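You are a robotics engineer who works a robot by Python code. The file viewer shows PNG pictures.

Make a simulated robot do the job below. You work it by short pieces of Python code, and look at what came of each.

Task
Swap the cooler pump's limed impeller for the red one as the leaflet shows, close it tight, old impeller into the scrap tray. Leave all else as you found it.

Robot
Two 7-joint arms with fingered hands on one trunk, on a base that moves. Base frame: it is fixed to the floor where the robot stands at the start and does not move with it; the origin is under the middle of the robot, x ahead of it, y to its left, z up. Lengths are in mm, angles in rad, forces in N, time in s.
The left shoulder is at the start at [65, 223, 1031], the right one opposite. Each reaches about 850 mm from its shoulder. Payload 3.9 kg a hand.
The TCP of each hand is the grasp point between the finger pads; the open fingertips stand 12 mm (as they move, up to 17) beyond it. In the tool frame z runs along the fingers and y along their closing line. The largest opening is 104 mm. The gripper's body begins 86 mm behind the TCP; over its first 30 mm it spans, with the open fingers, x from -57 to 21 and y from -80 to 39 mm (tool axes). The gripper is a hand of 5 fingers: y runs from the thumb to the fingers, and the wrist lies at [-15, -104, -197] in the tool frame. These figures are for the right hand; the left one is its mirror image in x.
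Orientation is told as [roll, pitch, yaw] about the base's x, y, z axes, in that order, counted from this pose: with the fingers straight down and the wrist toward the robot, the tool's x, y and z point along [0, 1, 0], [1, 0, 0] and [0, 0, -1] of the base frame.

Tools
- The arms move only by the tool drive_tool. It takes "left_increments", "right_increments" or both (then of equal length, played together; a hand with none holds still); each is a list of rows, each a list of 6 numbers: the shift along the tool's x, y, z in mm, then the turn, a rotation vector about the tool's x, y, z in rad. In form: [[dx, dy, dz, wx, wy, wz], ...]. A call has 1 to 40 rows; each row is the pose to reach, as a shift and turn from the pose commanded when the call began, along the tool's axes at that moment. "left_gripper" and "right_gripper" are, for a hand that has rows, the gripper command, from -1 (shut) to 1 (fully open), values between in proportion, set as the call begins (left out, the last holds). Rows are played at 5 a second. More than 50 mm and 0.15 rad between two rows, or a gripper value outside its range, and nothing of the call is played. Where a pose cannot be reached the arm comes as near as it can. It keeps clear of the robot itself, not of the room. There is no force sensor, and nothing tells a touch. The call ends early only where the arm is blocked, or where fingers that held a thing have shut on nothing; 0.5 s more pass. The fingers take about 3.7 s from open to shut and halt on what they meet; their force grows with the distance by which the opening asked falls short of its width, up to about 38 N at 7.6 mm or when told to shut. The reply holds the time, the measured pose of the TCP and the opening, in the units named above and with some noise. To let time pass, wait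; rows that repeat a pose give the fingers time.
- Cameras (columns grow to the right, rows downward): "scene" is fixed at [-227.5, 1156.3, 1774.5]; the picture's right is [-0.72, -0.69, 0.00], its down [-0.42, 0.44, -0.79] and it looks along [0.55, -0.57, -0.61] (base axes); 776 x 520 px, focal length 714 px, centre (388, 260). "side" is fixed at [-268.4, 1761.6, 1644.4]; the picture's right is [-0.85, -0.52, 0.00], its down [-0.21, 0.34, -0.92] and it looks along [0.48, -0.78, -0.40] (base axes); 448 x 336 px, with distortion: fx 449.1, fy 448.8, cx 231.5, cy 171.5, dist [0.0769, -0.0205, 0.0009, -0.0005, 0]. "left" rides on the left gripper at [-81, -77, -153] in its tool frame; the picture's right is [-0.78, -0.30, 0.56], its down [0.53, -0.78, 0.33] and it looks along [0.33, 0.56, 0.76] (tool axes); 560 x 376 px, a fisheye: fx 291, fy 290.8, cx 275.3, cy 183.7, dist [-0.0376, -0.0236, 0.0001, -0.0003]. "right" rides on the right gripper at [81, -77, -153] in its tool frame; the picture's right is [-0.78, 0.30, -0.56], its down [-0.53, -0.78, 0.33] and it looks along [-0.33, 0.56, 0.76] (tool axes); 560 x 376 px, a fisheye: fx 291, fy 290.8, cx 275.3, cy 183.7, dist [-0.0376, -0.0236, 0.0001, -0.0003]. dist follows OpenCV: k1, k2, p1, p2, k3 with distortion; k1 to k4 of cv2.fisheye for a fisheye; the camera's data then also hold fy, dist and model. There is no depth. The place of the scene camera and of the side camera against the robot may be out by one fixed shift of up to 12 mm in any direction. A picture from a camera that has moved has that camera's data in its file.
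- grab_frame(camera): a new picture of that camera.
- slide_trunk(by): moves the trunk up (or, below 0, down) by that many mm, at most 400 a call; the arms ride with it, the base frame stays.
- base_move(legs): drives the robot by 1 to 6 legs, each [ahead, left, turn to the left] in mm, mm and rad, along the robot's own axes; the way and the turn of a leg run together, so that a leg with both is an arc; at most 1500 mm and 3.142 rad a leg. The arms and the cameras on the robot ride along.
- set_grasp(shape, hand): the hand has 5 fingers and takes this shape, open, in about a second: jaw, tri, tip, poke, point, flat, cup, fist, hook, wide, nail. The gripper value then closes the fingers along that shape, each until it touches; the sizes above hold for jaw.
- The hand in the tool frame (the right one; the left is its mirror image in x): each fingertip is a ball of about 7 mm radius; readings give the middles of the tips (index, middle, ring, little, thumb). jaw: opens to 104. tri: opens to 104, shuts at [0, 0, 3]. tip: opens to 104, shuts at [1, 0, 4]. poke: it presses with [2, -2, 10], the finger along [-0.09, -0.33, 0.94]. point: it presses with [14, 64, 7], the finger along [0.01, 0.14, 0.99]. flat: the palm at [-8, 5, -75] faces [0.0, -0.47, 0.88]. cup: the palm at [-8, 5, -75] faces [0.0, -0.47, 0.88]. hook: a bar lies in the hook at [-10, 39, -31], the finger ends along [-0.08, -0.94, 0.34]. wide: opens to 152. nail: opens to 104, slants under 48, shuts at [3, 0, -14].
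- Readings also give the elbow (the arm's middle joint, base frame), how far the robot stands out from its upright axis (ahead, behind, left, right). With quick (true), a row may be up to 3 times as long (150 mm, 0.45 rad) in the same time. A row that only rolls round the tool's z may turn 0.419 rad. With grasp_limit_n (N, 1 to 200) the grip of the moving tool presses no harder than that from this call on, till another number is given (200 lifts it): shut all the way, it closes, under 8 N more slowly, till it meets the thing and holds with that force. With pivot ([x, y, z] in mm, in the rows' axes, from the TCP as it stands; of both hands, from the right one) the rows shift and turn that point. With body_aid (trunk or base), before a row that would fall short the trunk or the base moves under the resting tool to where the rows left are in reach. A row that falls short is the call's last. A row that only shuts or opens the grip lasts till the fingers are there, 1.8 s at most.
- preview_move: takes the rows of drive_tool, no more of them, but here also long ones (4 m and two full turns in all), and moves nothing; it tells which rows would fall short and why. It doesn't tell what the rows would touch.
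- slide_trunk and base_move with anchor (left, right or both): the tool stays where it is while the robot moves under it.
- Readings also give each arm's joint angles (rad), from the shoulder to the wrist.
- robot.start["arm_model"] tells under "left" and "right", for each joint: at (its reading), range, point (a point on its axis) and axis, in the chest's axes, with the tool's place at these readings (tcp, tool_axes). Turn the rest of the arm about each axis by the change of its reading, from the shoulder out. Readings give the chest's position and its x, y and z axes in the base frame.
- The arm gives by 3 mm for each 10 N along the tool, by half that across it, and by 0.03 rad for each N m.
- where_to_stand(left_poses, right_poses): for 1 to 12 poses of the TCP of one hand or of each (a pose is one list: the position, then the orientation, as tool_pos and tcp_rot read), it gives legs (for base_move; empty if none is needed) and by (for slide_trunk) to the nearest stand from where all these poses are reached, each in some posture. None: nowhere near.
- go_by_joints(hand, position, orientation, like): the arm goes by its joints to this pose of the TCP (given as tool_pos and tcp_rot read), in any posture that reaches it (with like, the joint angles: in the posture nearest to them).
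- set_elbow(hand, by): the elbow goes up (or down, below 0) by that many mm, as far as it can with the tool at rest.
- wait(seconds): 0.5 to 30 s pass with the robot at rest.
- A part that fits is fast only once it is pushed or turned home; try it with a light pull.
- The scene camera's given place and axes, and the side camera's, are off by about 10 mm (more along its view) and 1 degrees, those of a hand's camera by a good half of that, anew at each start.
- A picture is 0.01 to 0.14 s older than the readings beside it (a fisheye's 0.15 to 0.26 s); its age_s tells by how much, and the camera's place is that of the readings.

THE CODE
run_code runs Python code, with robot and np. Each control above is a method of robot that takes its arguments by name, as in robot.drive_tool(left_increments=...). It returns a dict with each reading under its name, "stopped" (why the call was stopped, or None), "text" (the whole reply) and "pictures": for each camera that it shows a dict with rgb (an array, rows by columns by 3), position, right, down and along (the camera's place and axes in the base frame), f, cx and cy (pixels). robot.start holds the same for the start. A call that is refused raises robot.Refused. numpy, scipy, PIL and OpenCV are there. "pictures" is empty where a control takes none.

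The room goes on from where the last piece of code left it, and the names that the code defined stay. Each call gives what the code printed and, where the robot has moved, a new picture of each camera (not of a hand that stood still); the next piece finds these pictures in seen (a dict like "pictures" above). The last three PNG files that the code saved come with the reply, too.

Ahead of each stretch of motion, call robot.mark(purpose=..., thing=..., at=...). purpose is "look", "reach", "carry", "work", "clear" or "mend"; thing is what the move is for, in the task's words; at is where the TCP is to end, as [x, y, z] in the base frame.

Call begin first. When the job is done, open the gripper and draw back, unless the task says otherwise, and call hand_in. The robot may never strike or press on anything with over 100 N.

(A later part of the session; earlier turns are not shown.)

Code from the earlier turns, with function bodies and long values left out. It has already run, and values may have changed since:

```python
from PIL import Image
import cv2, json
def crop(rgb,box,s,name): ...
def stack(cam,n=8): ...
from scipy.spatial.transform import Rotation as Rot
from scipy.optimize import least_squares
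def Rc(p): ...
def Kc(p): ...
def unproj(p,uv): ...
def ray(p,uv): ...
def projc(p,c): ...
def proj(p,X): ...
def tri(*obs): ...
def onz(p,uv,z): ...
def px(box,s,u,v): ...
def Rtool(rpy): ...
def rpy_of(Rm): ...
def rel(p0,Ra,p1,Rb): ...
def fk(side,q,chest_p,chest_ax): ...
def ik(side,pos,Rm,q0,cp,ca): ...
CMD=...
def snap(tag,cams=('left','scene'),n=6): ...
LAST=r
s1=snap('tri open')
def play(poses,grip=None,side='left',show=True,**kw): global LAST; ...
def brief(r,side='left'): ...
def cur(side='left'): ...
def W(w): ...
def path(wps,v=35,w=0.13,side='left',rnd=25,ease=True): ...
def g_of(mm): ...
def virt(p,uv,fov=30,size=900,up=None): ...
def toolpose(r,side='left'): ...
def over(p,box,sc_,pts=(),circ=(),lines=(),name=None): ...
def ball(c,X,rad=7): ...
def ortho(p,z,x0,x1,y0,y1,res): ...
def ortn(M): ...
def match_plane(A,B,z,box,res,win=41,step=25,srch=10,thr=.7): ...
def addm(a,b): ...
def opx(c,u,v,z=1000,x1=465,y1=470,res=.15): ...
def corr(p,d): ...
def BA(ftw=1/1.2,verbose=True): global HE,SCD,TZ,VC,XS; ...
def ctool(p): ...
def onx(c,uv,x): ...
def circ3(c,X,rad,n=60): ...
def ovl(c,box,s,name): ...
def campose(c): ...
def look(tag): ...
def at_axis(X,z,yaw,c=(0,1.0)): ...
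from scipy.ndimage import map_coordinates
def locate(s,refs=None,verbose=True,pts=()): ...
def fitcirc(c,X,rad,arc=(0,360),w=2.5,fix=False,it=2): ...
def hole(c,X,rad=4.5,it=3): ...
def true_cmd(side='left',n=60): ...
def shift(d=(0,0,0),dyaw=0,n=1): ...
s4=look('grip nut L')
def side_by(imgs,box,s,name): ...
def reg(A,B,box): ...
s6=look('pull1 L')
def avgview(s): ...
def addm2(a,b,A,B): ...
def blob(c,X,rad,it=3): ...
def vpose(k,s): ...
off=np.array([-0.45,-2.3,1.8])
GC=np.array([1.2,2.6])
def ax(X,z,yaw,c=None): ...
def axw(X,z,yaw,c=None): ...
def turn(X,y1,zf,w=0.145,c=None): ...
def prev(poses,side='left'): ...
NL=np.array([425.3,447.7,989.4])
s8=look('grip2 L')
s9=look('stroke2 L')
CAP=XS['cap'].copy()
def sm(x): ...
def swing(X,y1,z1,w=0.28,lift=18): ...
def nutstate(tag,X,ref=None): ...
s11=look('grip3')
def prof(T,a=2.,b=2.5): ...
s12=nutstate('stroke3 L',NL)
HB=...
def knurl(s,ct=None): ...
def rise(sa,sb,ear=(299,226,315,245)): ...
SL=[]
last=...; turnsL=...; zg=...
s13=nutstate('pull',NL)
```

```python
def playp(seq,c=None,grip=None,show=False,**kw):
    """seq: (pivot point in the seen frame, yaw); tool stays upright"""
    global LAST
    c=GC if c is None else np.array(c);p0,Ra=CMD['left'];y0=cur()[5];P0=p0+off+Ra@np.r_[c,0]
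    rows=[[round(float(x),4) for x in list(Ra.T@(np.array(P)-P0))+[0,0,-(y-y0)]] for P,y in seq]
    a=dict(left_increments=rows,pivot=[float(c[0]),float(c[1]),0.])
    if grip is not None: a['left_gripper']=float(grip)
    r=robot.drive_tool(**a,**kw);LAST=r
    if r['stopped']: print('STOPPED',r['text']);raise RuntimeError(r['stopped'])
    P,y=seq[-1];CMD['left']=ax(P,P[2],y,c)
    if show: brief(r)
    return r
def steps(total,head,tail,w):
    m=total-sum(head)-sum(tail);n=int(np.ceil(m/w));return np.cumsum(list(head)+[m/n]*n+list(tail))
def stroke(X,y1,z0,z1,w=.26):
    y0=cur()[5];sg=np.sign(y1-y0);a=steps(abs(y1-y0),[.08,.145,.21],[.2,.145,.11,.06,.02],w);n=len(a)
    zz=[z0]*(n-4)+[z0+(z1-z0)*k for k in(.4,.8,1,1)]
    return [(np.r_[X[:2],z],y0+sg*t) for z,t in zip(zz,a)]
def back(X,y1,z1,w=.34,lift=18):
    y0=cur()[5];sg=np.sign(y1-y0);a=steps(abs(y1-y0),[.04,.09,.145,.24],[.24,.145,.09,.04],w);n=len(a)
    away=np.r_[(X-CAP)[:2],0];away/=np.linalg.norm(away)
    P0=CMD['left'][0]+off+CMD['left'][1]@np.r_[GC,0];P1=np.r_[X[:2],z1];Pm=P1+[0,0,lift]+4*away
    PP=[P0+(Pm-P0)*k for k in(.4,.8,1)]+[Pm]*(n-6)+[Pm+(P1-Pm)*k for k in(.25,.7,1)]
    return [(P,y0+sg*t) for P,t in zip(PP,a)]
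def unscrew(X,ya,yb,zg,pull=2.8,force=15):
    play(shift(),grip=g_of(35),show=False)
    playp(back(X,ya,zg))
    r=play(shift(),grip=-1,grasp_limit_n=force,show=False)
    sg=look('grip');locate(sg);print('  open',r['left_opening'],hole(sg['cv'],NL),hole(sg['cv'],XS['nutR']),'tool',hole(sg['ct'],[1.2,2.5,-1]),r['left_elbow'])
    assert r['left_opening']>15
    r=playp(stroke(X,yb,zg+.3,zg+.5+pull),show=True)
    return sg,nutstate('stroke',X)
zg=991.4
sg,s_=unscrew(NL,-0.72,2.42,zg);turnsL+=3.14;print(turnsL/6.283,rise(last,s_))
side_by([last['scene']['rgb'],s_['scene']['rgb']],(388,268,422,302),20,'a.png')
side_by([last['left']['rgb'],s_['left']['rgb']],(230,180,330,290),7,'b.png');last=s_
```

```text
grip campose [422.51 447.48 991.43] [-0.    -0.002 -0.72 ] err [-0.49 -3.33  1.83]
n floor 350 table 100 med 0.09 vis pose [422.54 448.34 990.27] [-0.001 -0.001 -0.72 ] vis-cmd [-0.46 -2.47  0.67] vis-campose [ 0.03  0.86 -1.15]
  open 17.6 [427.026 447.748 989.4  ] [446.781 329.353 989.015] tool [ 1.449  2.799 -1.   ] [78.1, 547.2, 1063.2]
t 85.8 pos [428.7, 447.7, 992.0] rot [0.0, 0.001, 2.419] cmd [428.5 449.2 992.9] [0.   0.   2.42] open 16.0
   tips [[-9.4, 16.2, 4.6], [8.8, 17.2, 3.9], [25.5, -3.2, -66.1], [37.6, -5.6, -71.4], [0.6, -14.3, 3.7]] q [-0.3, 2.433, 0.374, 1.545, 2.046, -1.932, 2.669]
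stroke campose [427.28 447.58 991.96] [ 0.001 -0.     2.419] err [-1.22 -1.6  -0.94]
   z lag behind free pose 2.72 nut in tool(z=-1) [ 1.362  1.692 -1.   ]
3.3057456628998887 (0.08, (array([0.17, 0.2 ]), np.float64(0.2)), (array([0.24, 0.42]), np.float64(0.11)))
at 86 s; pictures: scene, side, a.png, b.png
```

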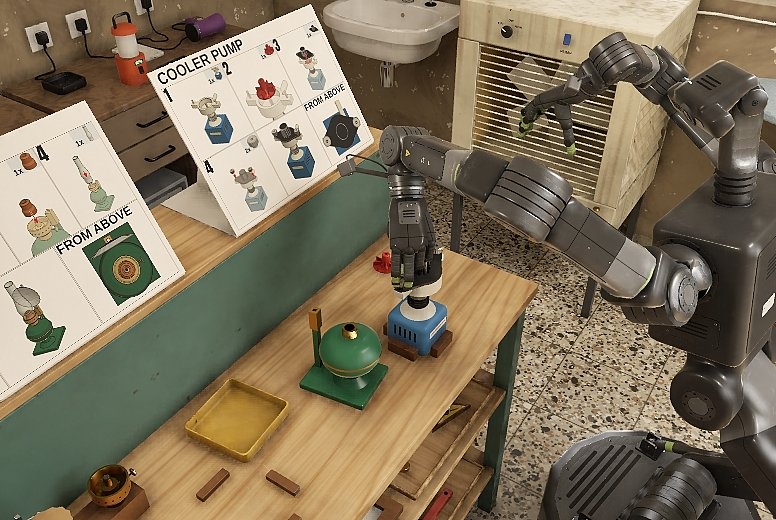

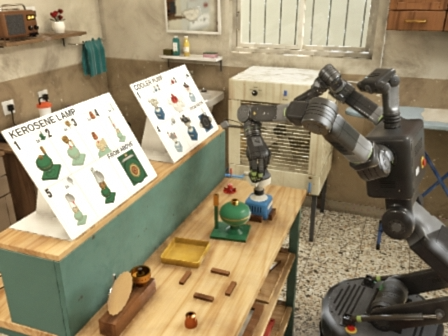

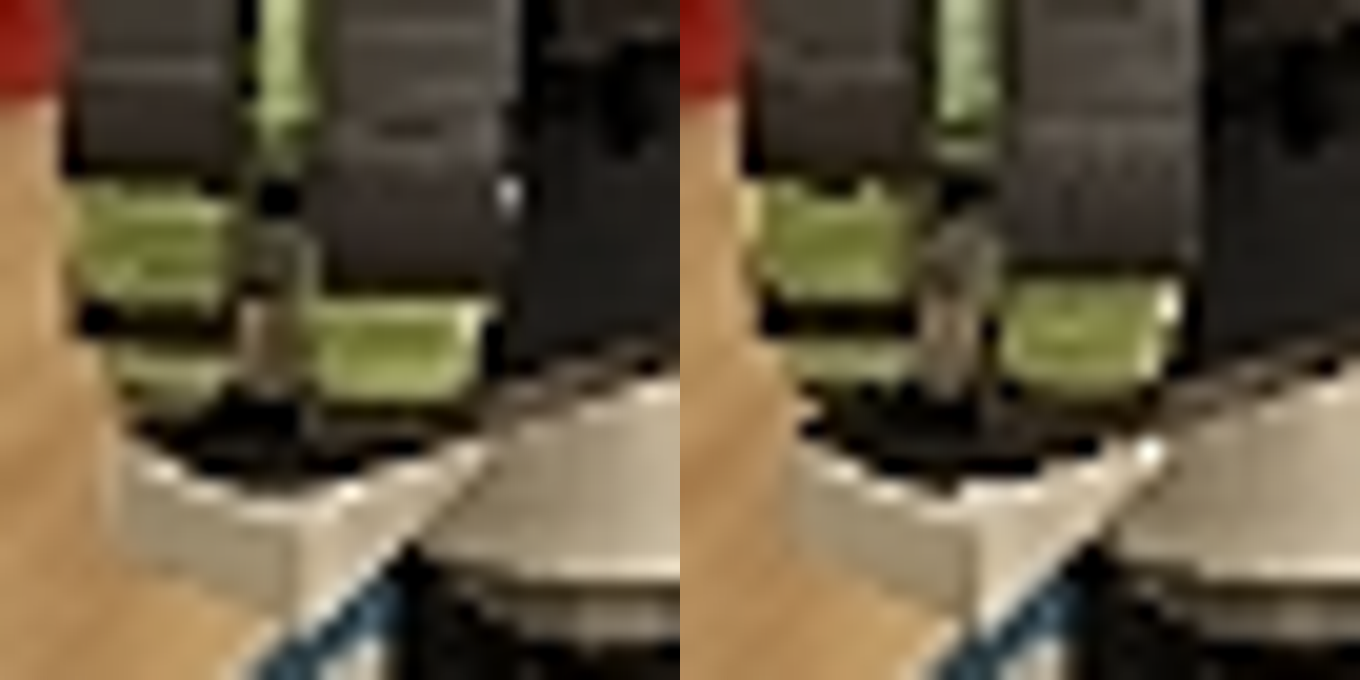

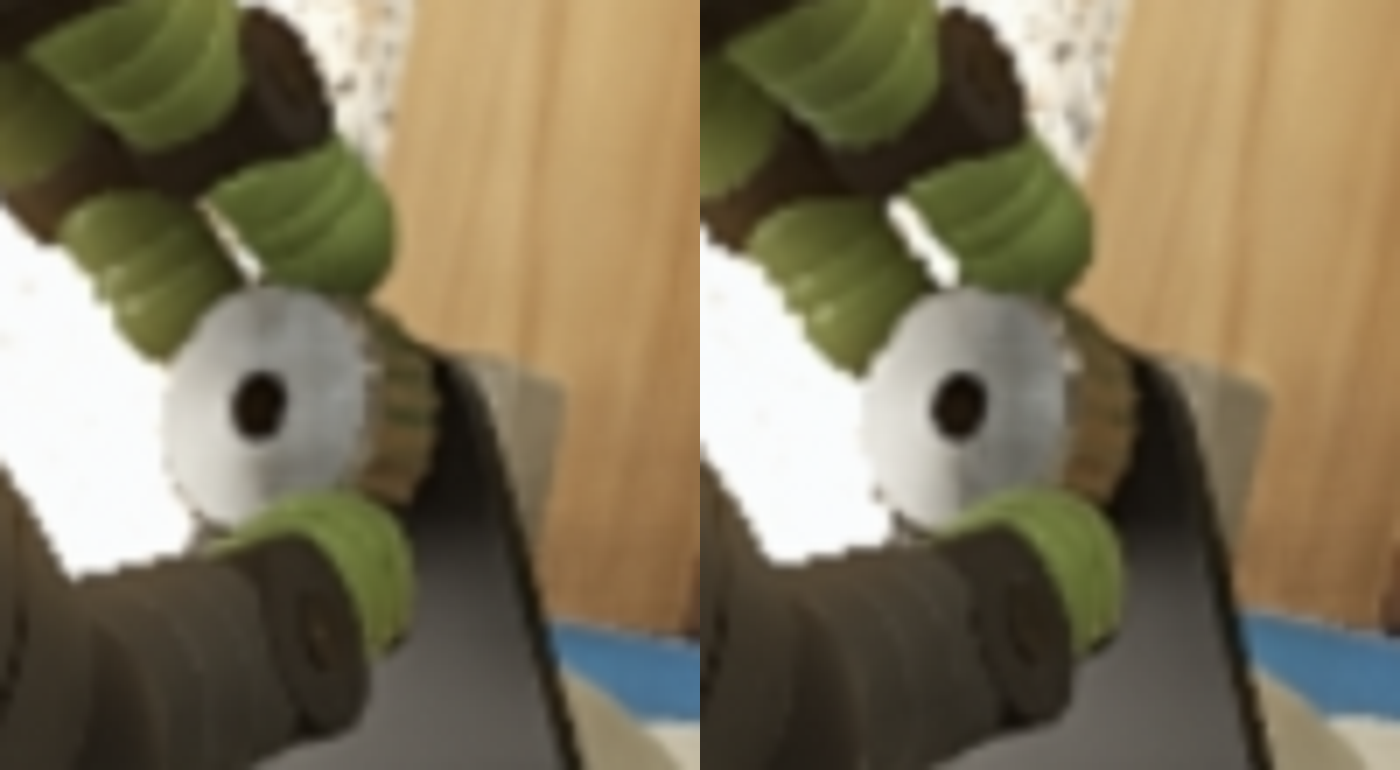

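```python
def regplane(cA,cB,Pp,rot_about=None,x0=(0,0,0)):
    a=cv2.GaussianBlur(cA['rgb'].astype(np.float32),(0,0),.8).astype(float);b=cv2.GaussianBlur(cB['rgb'].astype(np.float32),(0,0),.8).astype(float)
    def samp(img,c,Q):
        uv=proj(c,Q);v=np.stack([map_coordinates(img[...,k],[uv[:,1],uv[:,0]],order=1) for k in range(3)],-1).ravel();return (v-v.mean())/v.std()
    ta=samp(a,cA,Pp);ctr=np.zeros(3) if rot_about is None else np.array(rot_about,float)
    def f(d):
        Q=(Pp-ctr)@Rot.from_rotvec([0,0,d[2]*.01*(rot_about is not None)]).as_matrix().T+ctr+[d[0],d[1],0]
        return samp(b,cB,Q)-ta
    def jac(d): return np.stack([(f(d+e)-f(d-e))/.2 for e in np.eye(3)*.1],1)
    o=least_squares(f,np.array(x0,float),jac=jac,loss='soft_l1',f_scale=.15);return o.x,o.fun.std()
def pixpts(c,box,z,keep=None):
    yy,xx=np.mgrid[box[1]:box[3]:.7,box[0]:box[2]:.7];uv=np.c_[xx.ravel(),yy.ravel()]
    if keep is not None: uv=uv[keep(uv)]
    D=unproj(c,uv)@Rc(c).T;return c['position']+D*((z-c['position'][2])/D[:,2])[:,None]
def rise2(sa,sb,ear,zear=16):
    A=ctool(sa['left']);B=ctool(sb['left']);h=hole(A,[1.2,2.5,-1]);hb=hole(B,[1.2,2.5,-1])
    d,e=regplane(A,B,pixpts(A,ear,zear),rot_about=h)
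    v=(hb-h)[:2]-d[:2];u=(h-A['position'])[:2];t=np.linalg.norm(u)/152;u/=np.linalg.norm(u)
    return np.round([v@u/t,v@[-u[1],u[0]],d[2],e],2)
EAR_B=(296,222,316,262);EAR_A=(294,226,312,266)
for s in [s12]+[x[1] for x in SL]+[s13,last]: print('end',rise2(s9,s,EAR_B))
for s in [s8,s11]+[x[0] for x in SL]+[sg]: print('start',rise2(s4,s,EAR_A))
```

```text
end [0.29 0.06 0.1  0.07]
end [0.99 0.23 2.35 0.09]
end [ 0.98 -0.05 -0.99  0.06]
end [ 1.54  0.44 -3.53  0.13]
end [1.12 0.22 0.8  0.08]
end [1.43 0.02 0.02 0.11]
start [ 1.15  0.03 -3.11  0.1 ]
start [ 1.77  0.23 -4.44  0.1 ]
start [ 1.99  0.37 -4.38  0.11]
start [ 2.15  0.41 -4.03  0.1 ]
start [ 2.29  0.34 -3.67  0.11]
start [ 2.76  0.07 -3.31  0.12]
at 86 s; pictures: none, as the robot has not moved
```

```python
SL.append((sg,last))
for i in range(2):
    zg+=.35
    sg,s_=unscrew(NL,-0.72,2.42,zg,pull=3.2);turnsL+=3.14;SL.append((sg,s_))
    a=rise2(s9,last,EAR_B);b=rise2(s9,s_,EAR_B);print('turns',turnsL/6.283,'start',rise2(s4,sg,EAR_A),'end',b);pl=last;last=s_
    if b[0]-a[0]>1.3 or s_['cmd'][2]+off[2]-(s_['p'][2]+LAST['left_tool_pos'][2])/2<1.2: break
side_by([pl['scene']['rgb'],s_['scene']['rgb']],(388,268,422,302),20,'a.png')
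side_by([pl['left']['rgb'],s_['left']['rgb']],(230,180,330,290),7,'b.png')
```

```text
grip campose [422.78 448.68 989.74] [-0.003 -0.001 -0.723] err [-0.23 -2.13 -0.21]
n floor 354 table 109 med 0.09 vis pose [422.7  448.06 990.11] [-0.005 -0.001 -0.723] vis-cmd [-0.3  -2.75  0.16] vis-campose [-0.07 -0.62  0.37]
  open 19.8 [427.655 447.918 989.4  ] [446.727 329.312 989.015] tool [ 2.206  2.938 -1.   ] [76.0, 548.9, 1062.4]
t 96.0 pos [427.7, 447.5, 993.5] rot [0.005, -0.002, 2.421] cmd [428.5 449.2 993.6] [0.   0.   2.42] open 17.2
   tips [[-10.0, 14.5, 3.9], [9.5, 17.3, 4.4], [25.9, -5.4, -66.2], [36.8, -4.5, -69.9], [1.2, -14.7, 3.1]] q [-0.314, 2.412, 0.408, 1.543, 2.03, -1.96, 2.681]
stroke campose [427.43 447.84 993.13] [ 0.004 -0.004  2.422] err [-1.06 -1.34 -0.52]
   z lag behind free pose 2.14 nut in tool(z=-1) [ 1.422  1.58  -1.   ]
turns 3.8055069234442147 start [ 3.27  0.57 -4.26  0.1 ] end [ 2.   -0.33  0.34  0.1 ]
grip campose [421.81 447.11 990.56] [-0.005 -0.001 -0.719] err [-1.19 -3.71  0.26]
n floor 347 table 123 med 0.09 vis pose [421.94 448.87 991.12] [-0.004  0.    -0.719] vis-cmd [-1.07 -1.94  0.82] vis-campose [0.12 1.76 0.55]
  open 20.1 [427.954 448.04  989.4  ] [446.798 329.393 989.015] tool [ 1.814  3.672 -1.   ] [76.6, 550.6, 1068.2]
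t 106.4 pos [427.3, 447.7, 995.8] rot [0.002, 0.001, 2.419] cmd [428.5 449.2 994. ] [0.   0.   2.42] open 20.1
   tips [[-8.4, 16.8, 3.9], [9.2, 18.2, 3.4], [25.3, -4.6, -65.0], [37.4, -5.4, -70.4], [-0.6, -13.9, 2.1]] q [-0.298, 2.436, 0.37, 1.541, 2.049, -1.934, 2.662]
stroke campose [426.07 446.99 994.53] [ 0.003 -0.002  2.417] err [-2.43 -2.2   0.53]
   z lag behind free pose 0.64 nut in tool(z=-1) [ 1.351  3.073 -1.   ]
turns 4.305268183988541 start [ 3.61  0.33 -3.01  0.12] end [ 5.19 -0.32  1.56  0.17]
at 106 s; pictures: scene, left, side, a.png, b.png
```

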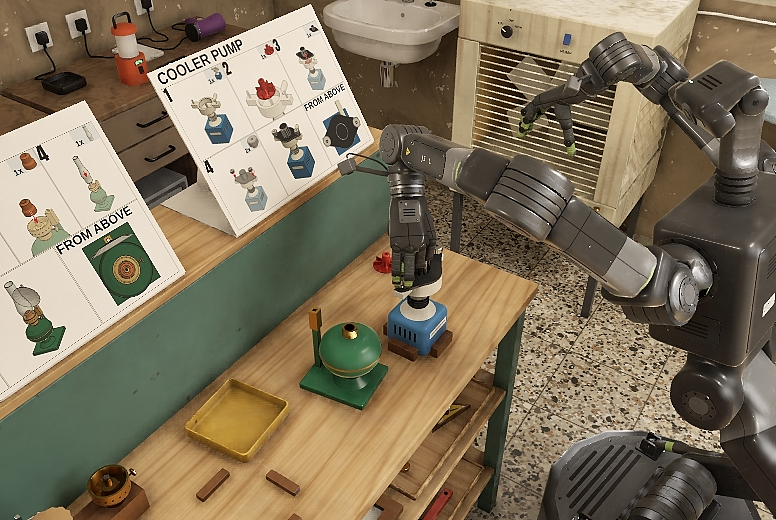

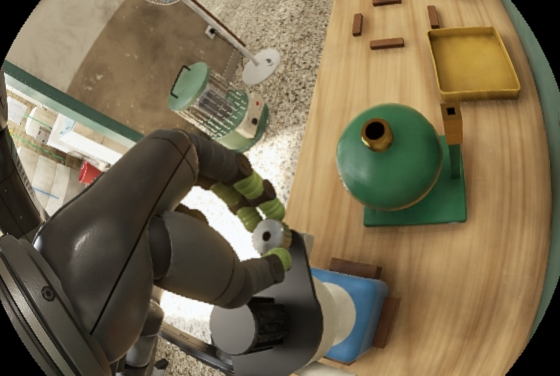

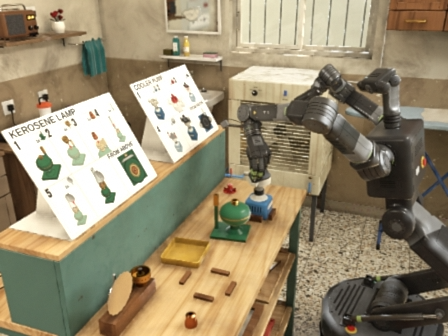

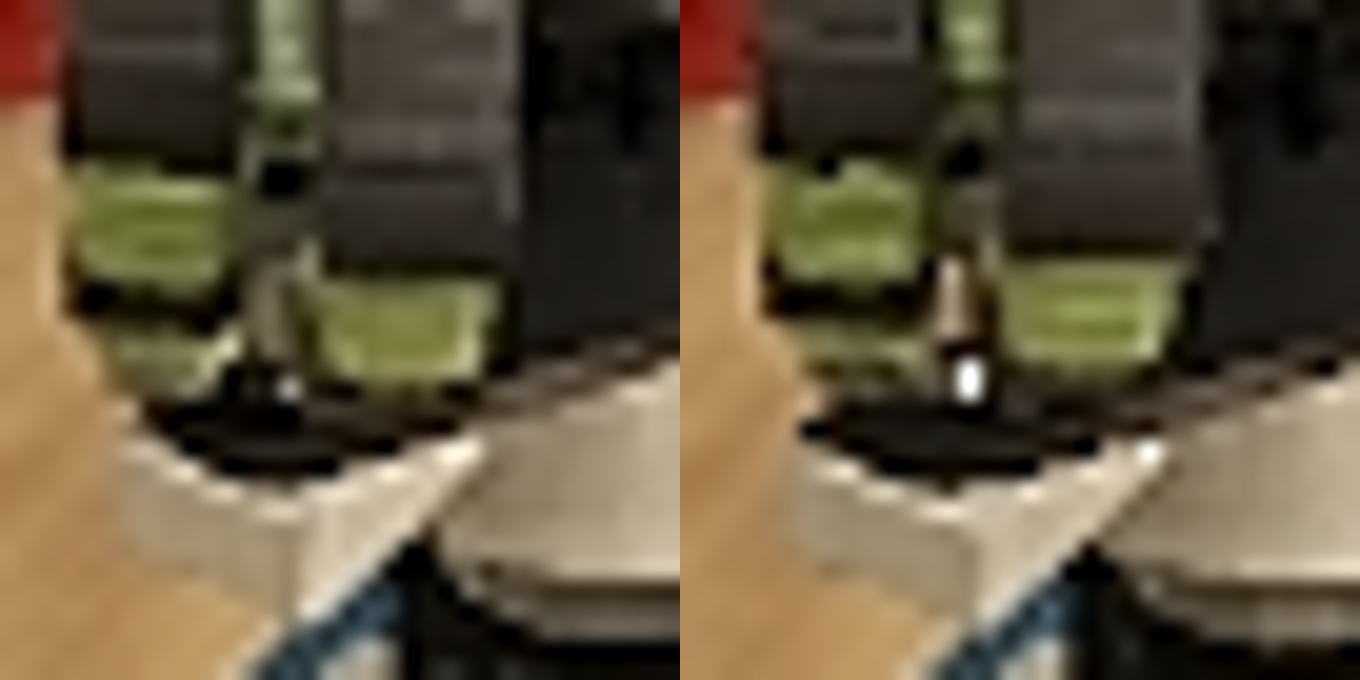

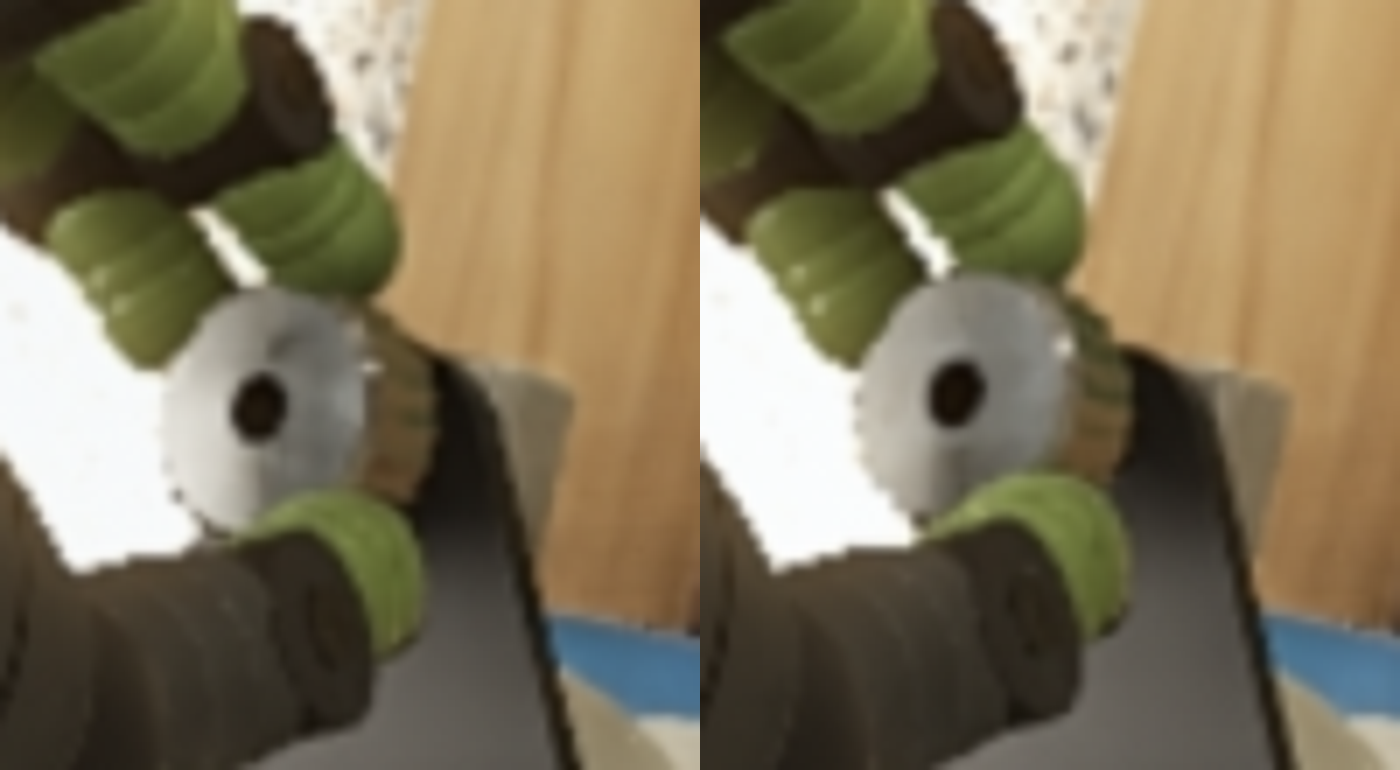

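```python
robot.mark(purpose='carry',thing='left cover nut, to the bench',at=[345,670,815])
c=cur();r=play([(c[:3]+[0,0,z],Rtool([0,0,2.42-a])) for z,a in((3,0),(8,0),(15,0),(23,.08),(29,.22),(32,.36),(33,.46))])
s14=look('nut L off');cc=locate(s14)
crop(s14['scene']['rgb'],(380,240,450,305),14,'a.png');crop(s14['left']['rgb'],(220,180,380,376),5,'b.png')
o=ortho(corr(s1['scene'],SCD),TZ,200,750,50,1000,.8).copy()
for x in range(200,751,100): cv2.line(o,(0,int((750-x)/.8)),(2000,int((750-x)/.8)),(0,255,255),1);cv2.putText(o,str(x),(0,int((750-x)/.8)),0,.6,(0,0,255),2)
for y in range(100,1001,100): cv2.line(o,(int((1000-y)/.8),0),(int((1000-y)/.8),2000),(0,255,255),1);cv2.putText(o,str(y),(int((1000-y)/.8),20),0,.6,(0,0,255),2)
Image.fromarray(o).save('c.png')
```

```text
t 108.2 pos [427.4, 447.5, 1028.4] rot [0.003, 0.003, 1.957] cmd [ 428.5  449.2 1027. ] [0.   0.   1.96] open 20.1
   tips [[-8.4, 16.8, 3.9], [9.2, 18.2, 3.4], [25.3, -4.6, -65.0], [37.4, -5.4, -70.4], [-0.2, -14.3, 2.3]] q [-0.157, 2.375, 0.426, 1.686, 1.838, -1.897, 2.295]
nut L off campose [ 425.82  448.4  1028.9 ] [0.004 0.001 1.958] err [-2.68 -0.79  1.9 ]
n floor 0 table 130 med 0.21 vis pose [ 427.57  448.03 1027.69] [0.002 0.001 1.978] vis-cmd [-0.92 -1.15  0.69] vis-campose [ 1.76 -0.37 -1.22]
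at 108 s; pictures: scene, left, side, a.png, b.png, c.png
```

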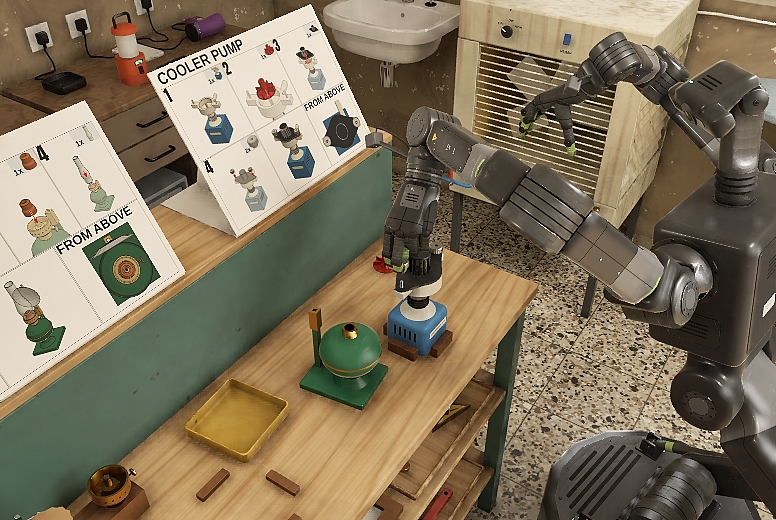

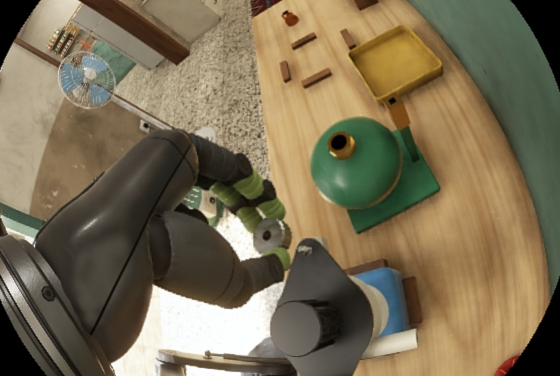

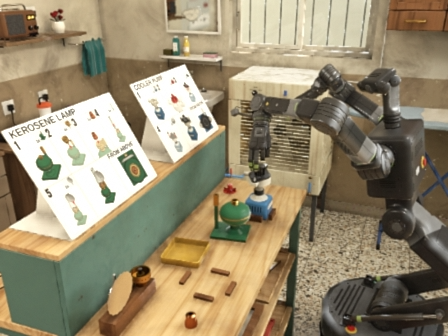

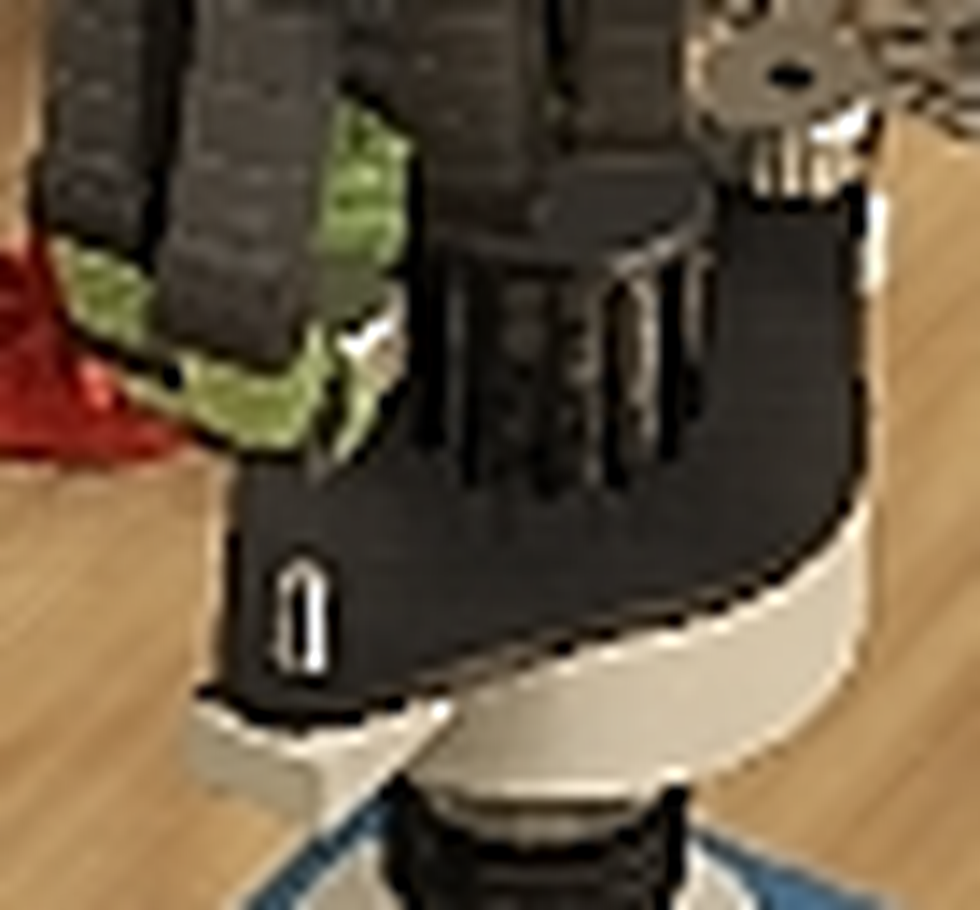

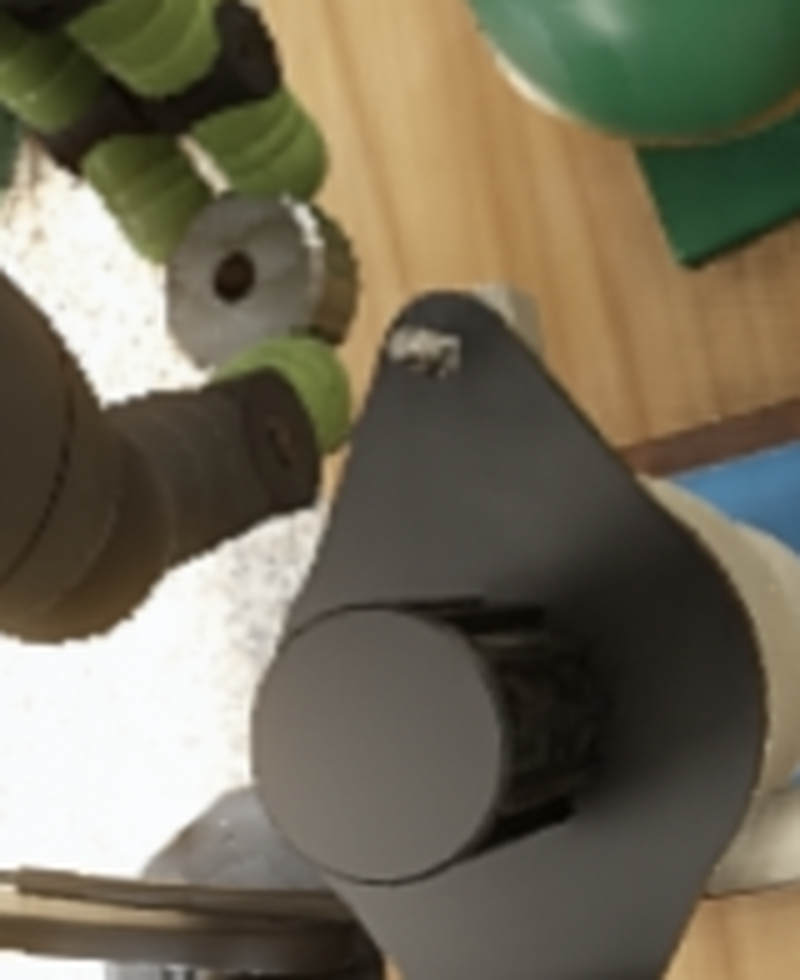

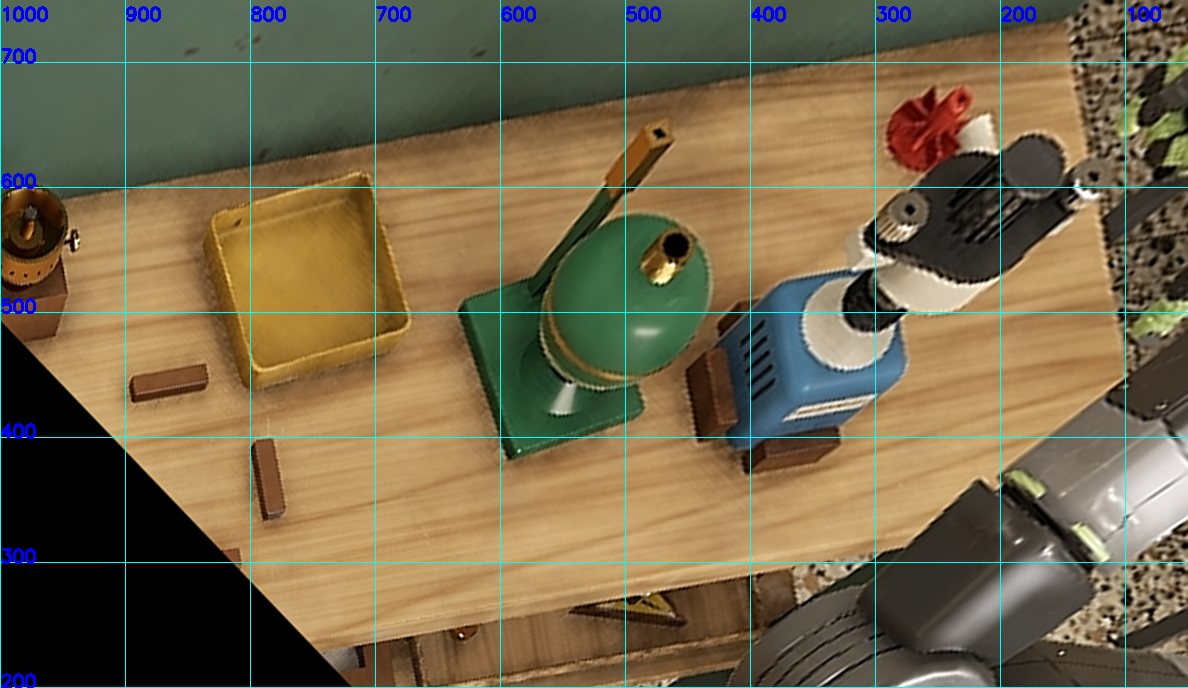

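```python
def zat(c,uv,xy):
    o,d=ray(c,uv);t=((np.array(xy[:2])-o[:2])@d[:2])/(d[:2]@d[:2]);return o+t*d
print('stud top',zat(s14['sc'],px((380,240),14,303,572),NL),'base',zat(s14['sc'],px((380,240),14,303,658),NL))
print('stud top',zat(s14['cv'],px((220,180),5,400,347),NL),'base',zat(s14['cv'],px((220,180),5,444,356),NL))
PL=np.array([375,690.]);PR=np.array([320,635.])
ps=path([axw([385,650],1015,0.95),axw(PL,880,0.35),axw(PL,826,0.3)],v=38,w=.145,rnd=70)
ps+=[ax(PL,z,0.3) for z in (820,817,815.6,815.3)]
print(len(ps),prev(ps));r=play(ps);print(r['left_elbow'])
s15=look('nut L parked');cc=locate(s15);print(hole(s15['ct'],[1.2,2.5,-1]))
h=hole(s15['ct'],[1.2,2.5,-1.2]);X=s15['pv']+s15['Rv']@h;print(X)
uv=proj(s15['sc'],X)[0].astype(int)
over(s15['sc'],(uv[0]-35,uv[1]-35,uv[0]+35,uv[1]+25),14,lines=[circ3(s15['sc'],X,12.5),circ3(s15['sc'],np.r_[X[:2],TZ],7)],name='a.png')
crop(s15['left']['rgb'],(220,170,340,300),7,'b.png')
```

```text
stud top [425.476 447.86  985.487] base [425.335 447.731 971.527]
stud top [425.337 447.817 985.437] base [425.478 448.249 971.194]
19 every row is in reach
t 112.1 pos [371.0, 688.0, 816.4] rot [-0.005, 0.001, 0.304] cmd [373.3 690.4 813.5] [0.  0.  0.3] open 18.6
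   tips [[-8.4, 16.8, 3.9], [9.2, 18.2, 3.4], [24.7, -3.7, -65.0], [37.4, -5.4, -70.4], [0.5, -14.4, 3.0]] q [1.175, 1.88, -1.251, 1.487, 1.848, -0.698, -0.127]
[0.6, 541.5, 1082.1]
nut L parked campose [373.49 687.99 816.91] [-0.004 -0.     0.304] err [ 0.17 -2.39  3.41]
n floor 0 table 16 med 0.24 vis pose [374.46 689.02 816.34] [-0.004 -0.001  0.306] vis-cmd [ 1.14 -1.36  2.84] vis-campose [ 0.98  1.03 -0.57]
[ 1.342  3.41  -1.   ]
[377.245 691.195 817.54 ]
at 112 s; pictures: scene, left, side, a.png, b.png
```

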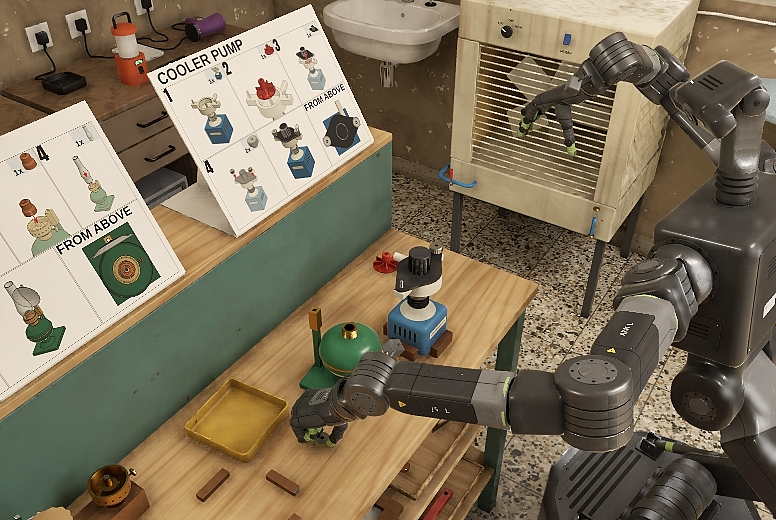

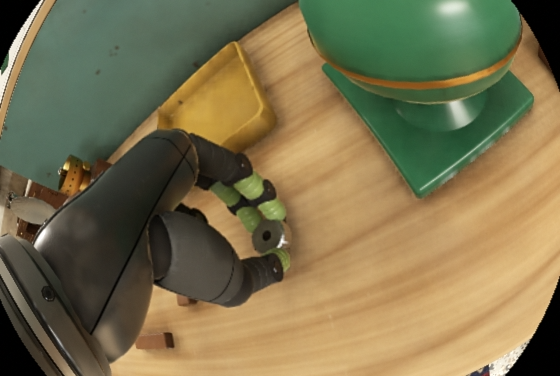

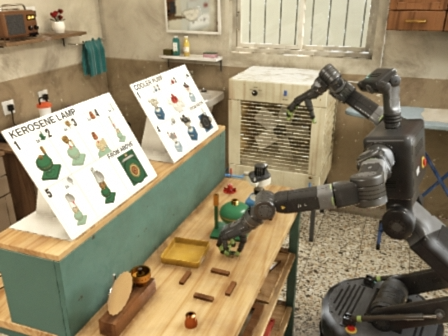

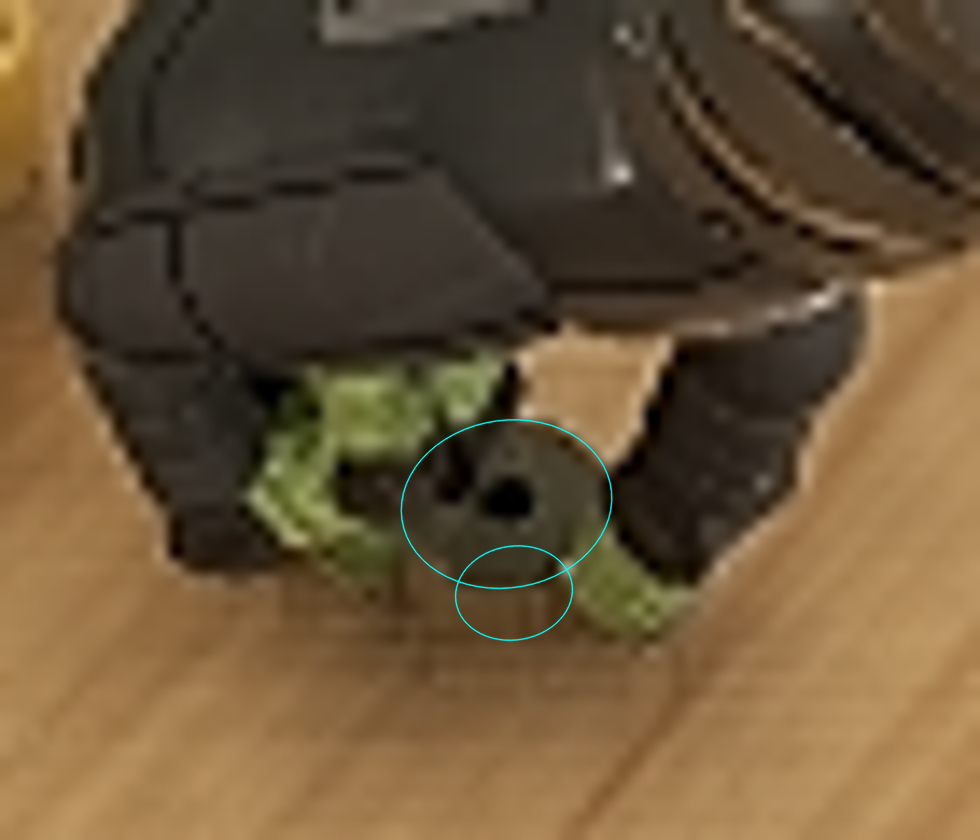

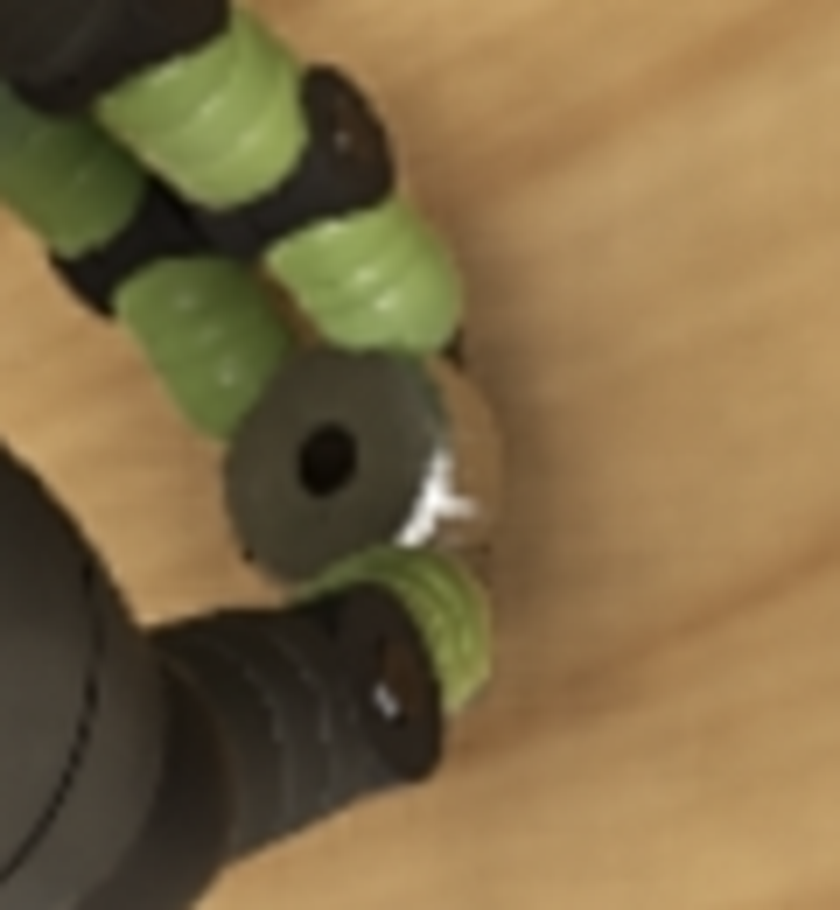

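```python
robot.mark(purpose='clear',thing='left cover nut',at=[375,690,860])
r=play(shift([0,0,0]),grip=g_of(36))
s16=look('nut L released');locate(s16);hL=hole(s16['ct'],[1.2,2.5,-2]);print(hL,s16['pv']+s16['Rv']@hL);cmdPL=cur().copy()
NR=np.array([446.6,329.3,989.1])
robot.mark(purpose='reach',thing='right cover nut of the cooler pump',at=[447,329,989])
ps=path([axw(PL,860,0.25),axw([360,620,0],985,-0.45),axw([410,430],1048,-1.5),axw(NR+[1,-4,0],1040,-2.08),axw(NR,989.3,-2.10)],v=38,w=.145,rnd=45)
print(len(ps),prev(ps));print(np.array([np.r_[p,rpy_of(R_)[2]] for p,R_ in ps]).round(2))
```

```text
t 113.6 pos [371.2, 688.1, 815.5] rot [-0.005, 0.002, 0.304] cmd [373.3 690.4 813.5] [0.  0.  0.3] open 35.7
   tips [[-8.2, 24.4, 4.0], [9.0, 25.5, 3.3], [25.5, -7.2, -57.8], [36.9, -7.8, -63.9], [1.2, -26.1, 3.4]] q [1.173, 1.878, -1.253, 1.487, 1.848, -0.696, -0.126]
nut L released campose [373.32 688.31 815.26] [-0.004 -0.     0.304] err [ 0.   -2.08  1.76]
n floor 0 table 14 med 0.35 vis pose [374.32 689.55 815.62] [-0.004  0.002  0.307] vis-cmd [ 1.   -0.83  2.12] vis-campose [1.   1.25 0.36]
[ 1.888  3.316 -2.   ] [376.91  692.36  817.613]
20 every row is in reach
[[ 373.29  690.42  828.5     0.28]
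 [ 372.34  686.53  858.05    0.22]
 [ 369.33  673.5   889.08    0.08]
 [ 366.14  659.6   914.87   -0.07]
 [ 362.94  645.67  940.42   -0.21]
 [ 361.03  630.27  963.83   -0.35]
 [ 362.46  611.08  981.71   -0.5 ]
 [ 367.02  588.32  994.37   -0.64]
 [ 373.9   562.91 1003.17   -0.78]
 [ 380.92  537.35 1011.75   -0.93]
 [ 387.94  511.79 1020.34   -1.07]
 [ 394.95  486.23 1028.93   -1.21]
 [ 402.12  460.66 1036.9    -1.36]
 [ 410.06  435.04 1041.84   -1.5 ]
 [ 418.8   409.36 1043.56   -1.64]
 [ 428.3   383.63 1042.28   -1.78]
 [ 437.92  358.02 1039.36   -1.93]
 [ 446.92  334.45 1024.56   -2.07]
 [ 447.56  333.47  999.96   -2.1 ]
 [ 447.33  334.45  987.5    -2.1 ]]
at 114 s; pictures: scene, left, side
```

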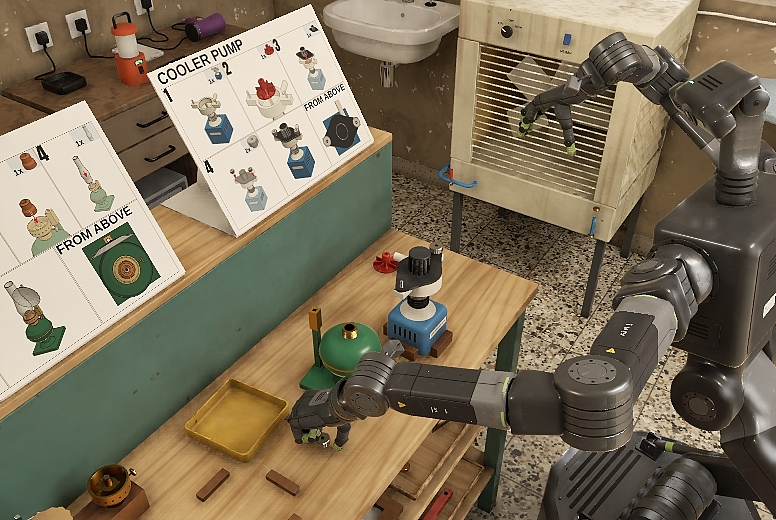

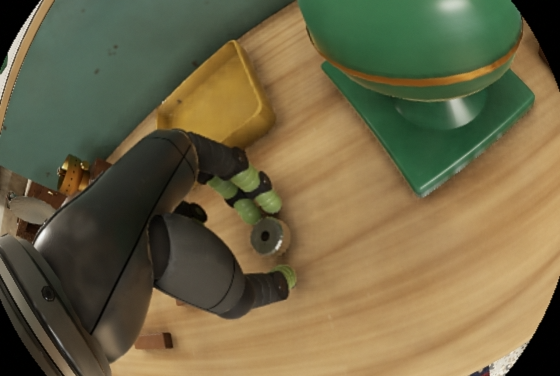

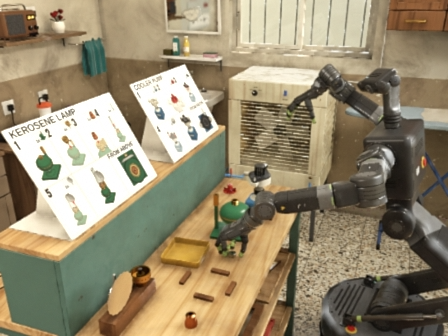

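```python
ps=[(CMD['left'][0]+[1,.3,5],CMD['left'][1])]+ps[:17]+[ax(NR,1034,-2.05,(1,.5)),ax(NR,1018,-2.1,(1,0)),ax(NR,1004,-2.1,(1,.5)),ax(NR,994,-2.1,(1,1)),ax(NR,989.8,-2.1,(1,1.5)),ax(NR,989.2,-2.1,(1,2))]
print(prev(ps));r=play(ps);print(r['left_elbow'])
s17=look('at nut R');cc=locate(s17);X=hole(cc,NR);print(X,'in tool',s17['Rv'].T@(X-s17['pv']))
ovl(cc,(200,170,400,376),5,'a.png');crop(s17['scene']['rgb'],(290,415,350,460),14,'b.png')
```

```text
every row is in reach
t 118.9 pos [447.3, 330.6, 988.6] rot [0.002, -0.008, -2.097] cmd [447.2 333.8 987.4] [ 0.   0.  -2.1] open 35.7
   tips [[-8.2, 24.4, 4.0], [9.0, 25.5, 3.3], [24.7, -7.3, -56.4], [36.9, -9.9, -62.4], [1.2, -26.1, 3.4]] q [2.007, 1.049, -1.422, 1.4, 2.332, -1.955, -1.459]
[242.0, 496.6, 1076.5]
at nut R campose [444.8  330.07 987.94] [ 0.003 -0.005 -2.096] err [-2.4  -3.76  0.54]
n floor 68 table 23 med 0.14 vis pose [445.11 330.57 987.7 ] [ 0.001 -0.006 -2.096] vis-cmd [-2.09 -3.26  0.3 ] vis-campose [ 0.31  0.5  -0.23]
[446.123 329.035 989.1  ] in tool [ 1.646  0.83  -1.389]
at 119 s; pictures: scene, left, side, a.png, b.png
```

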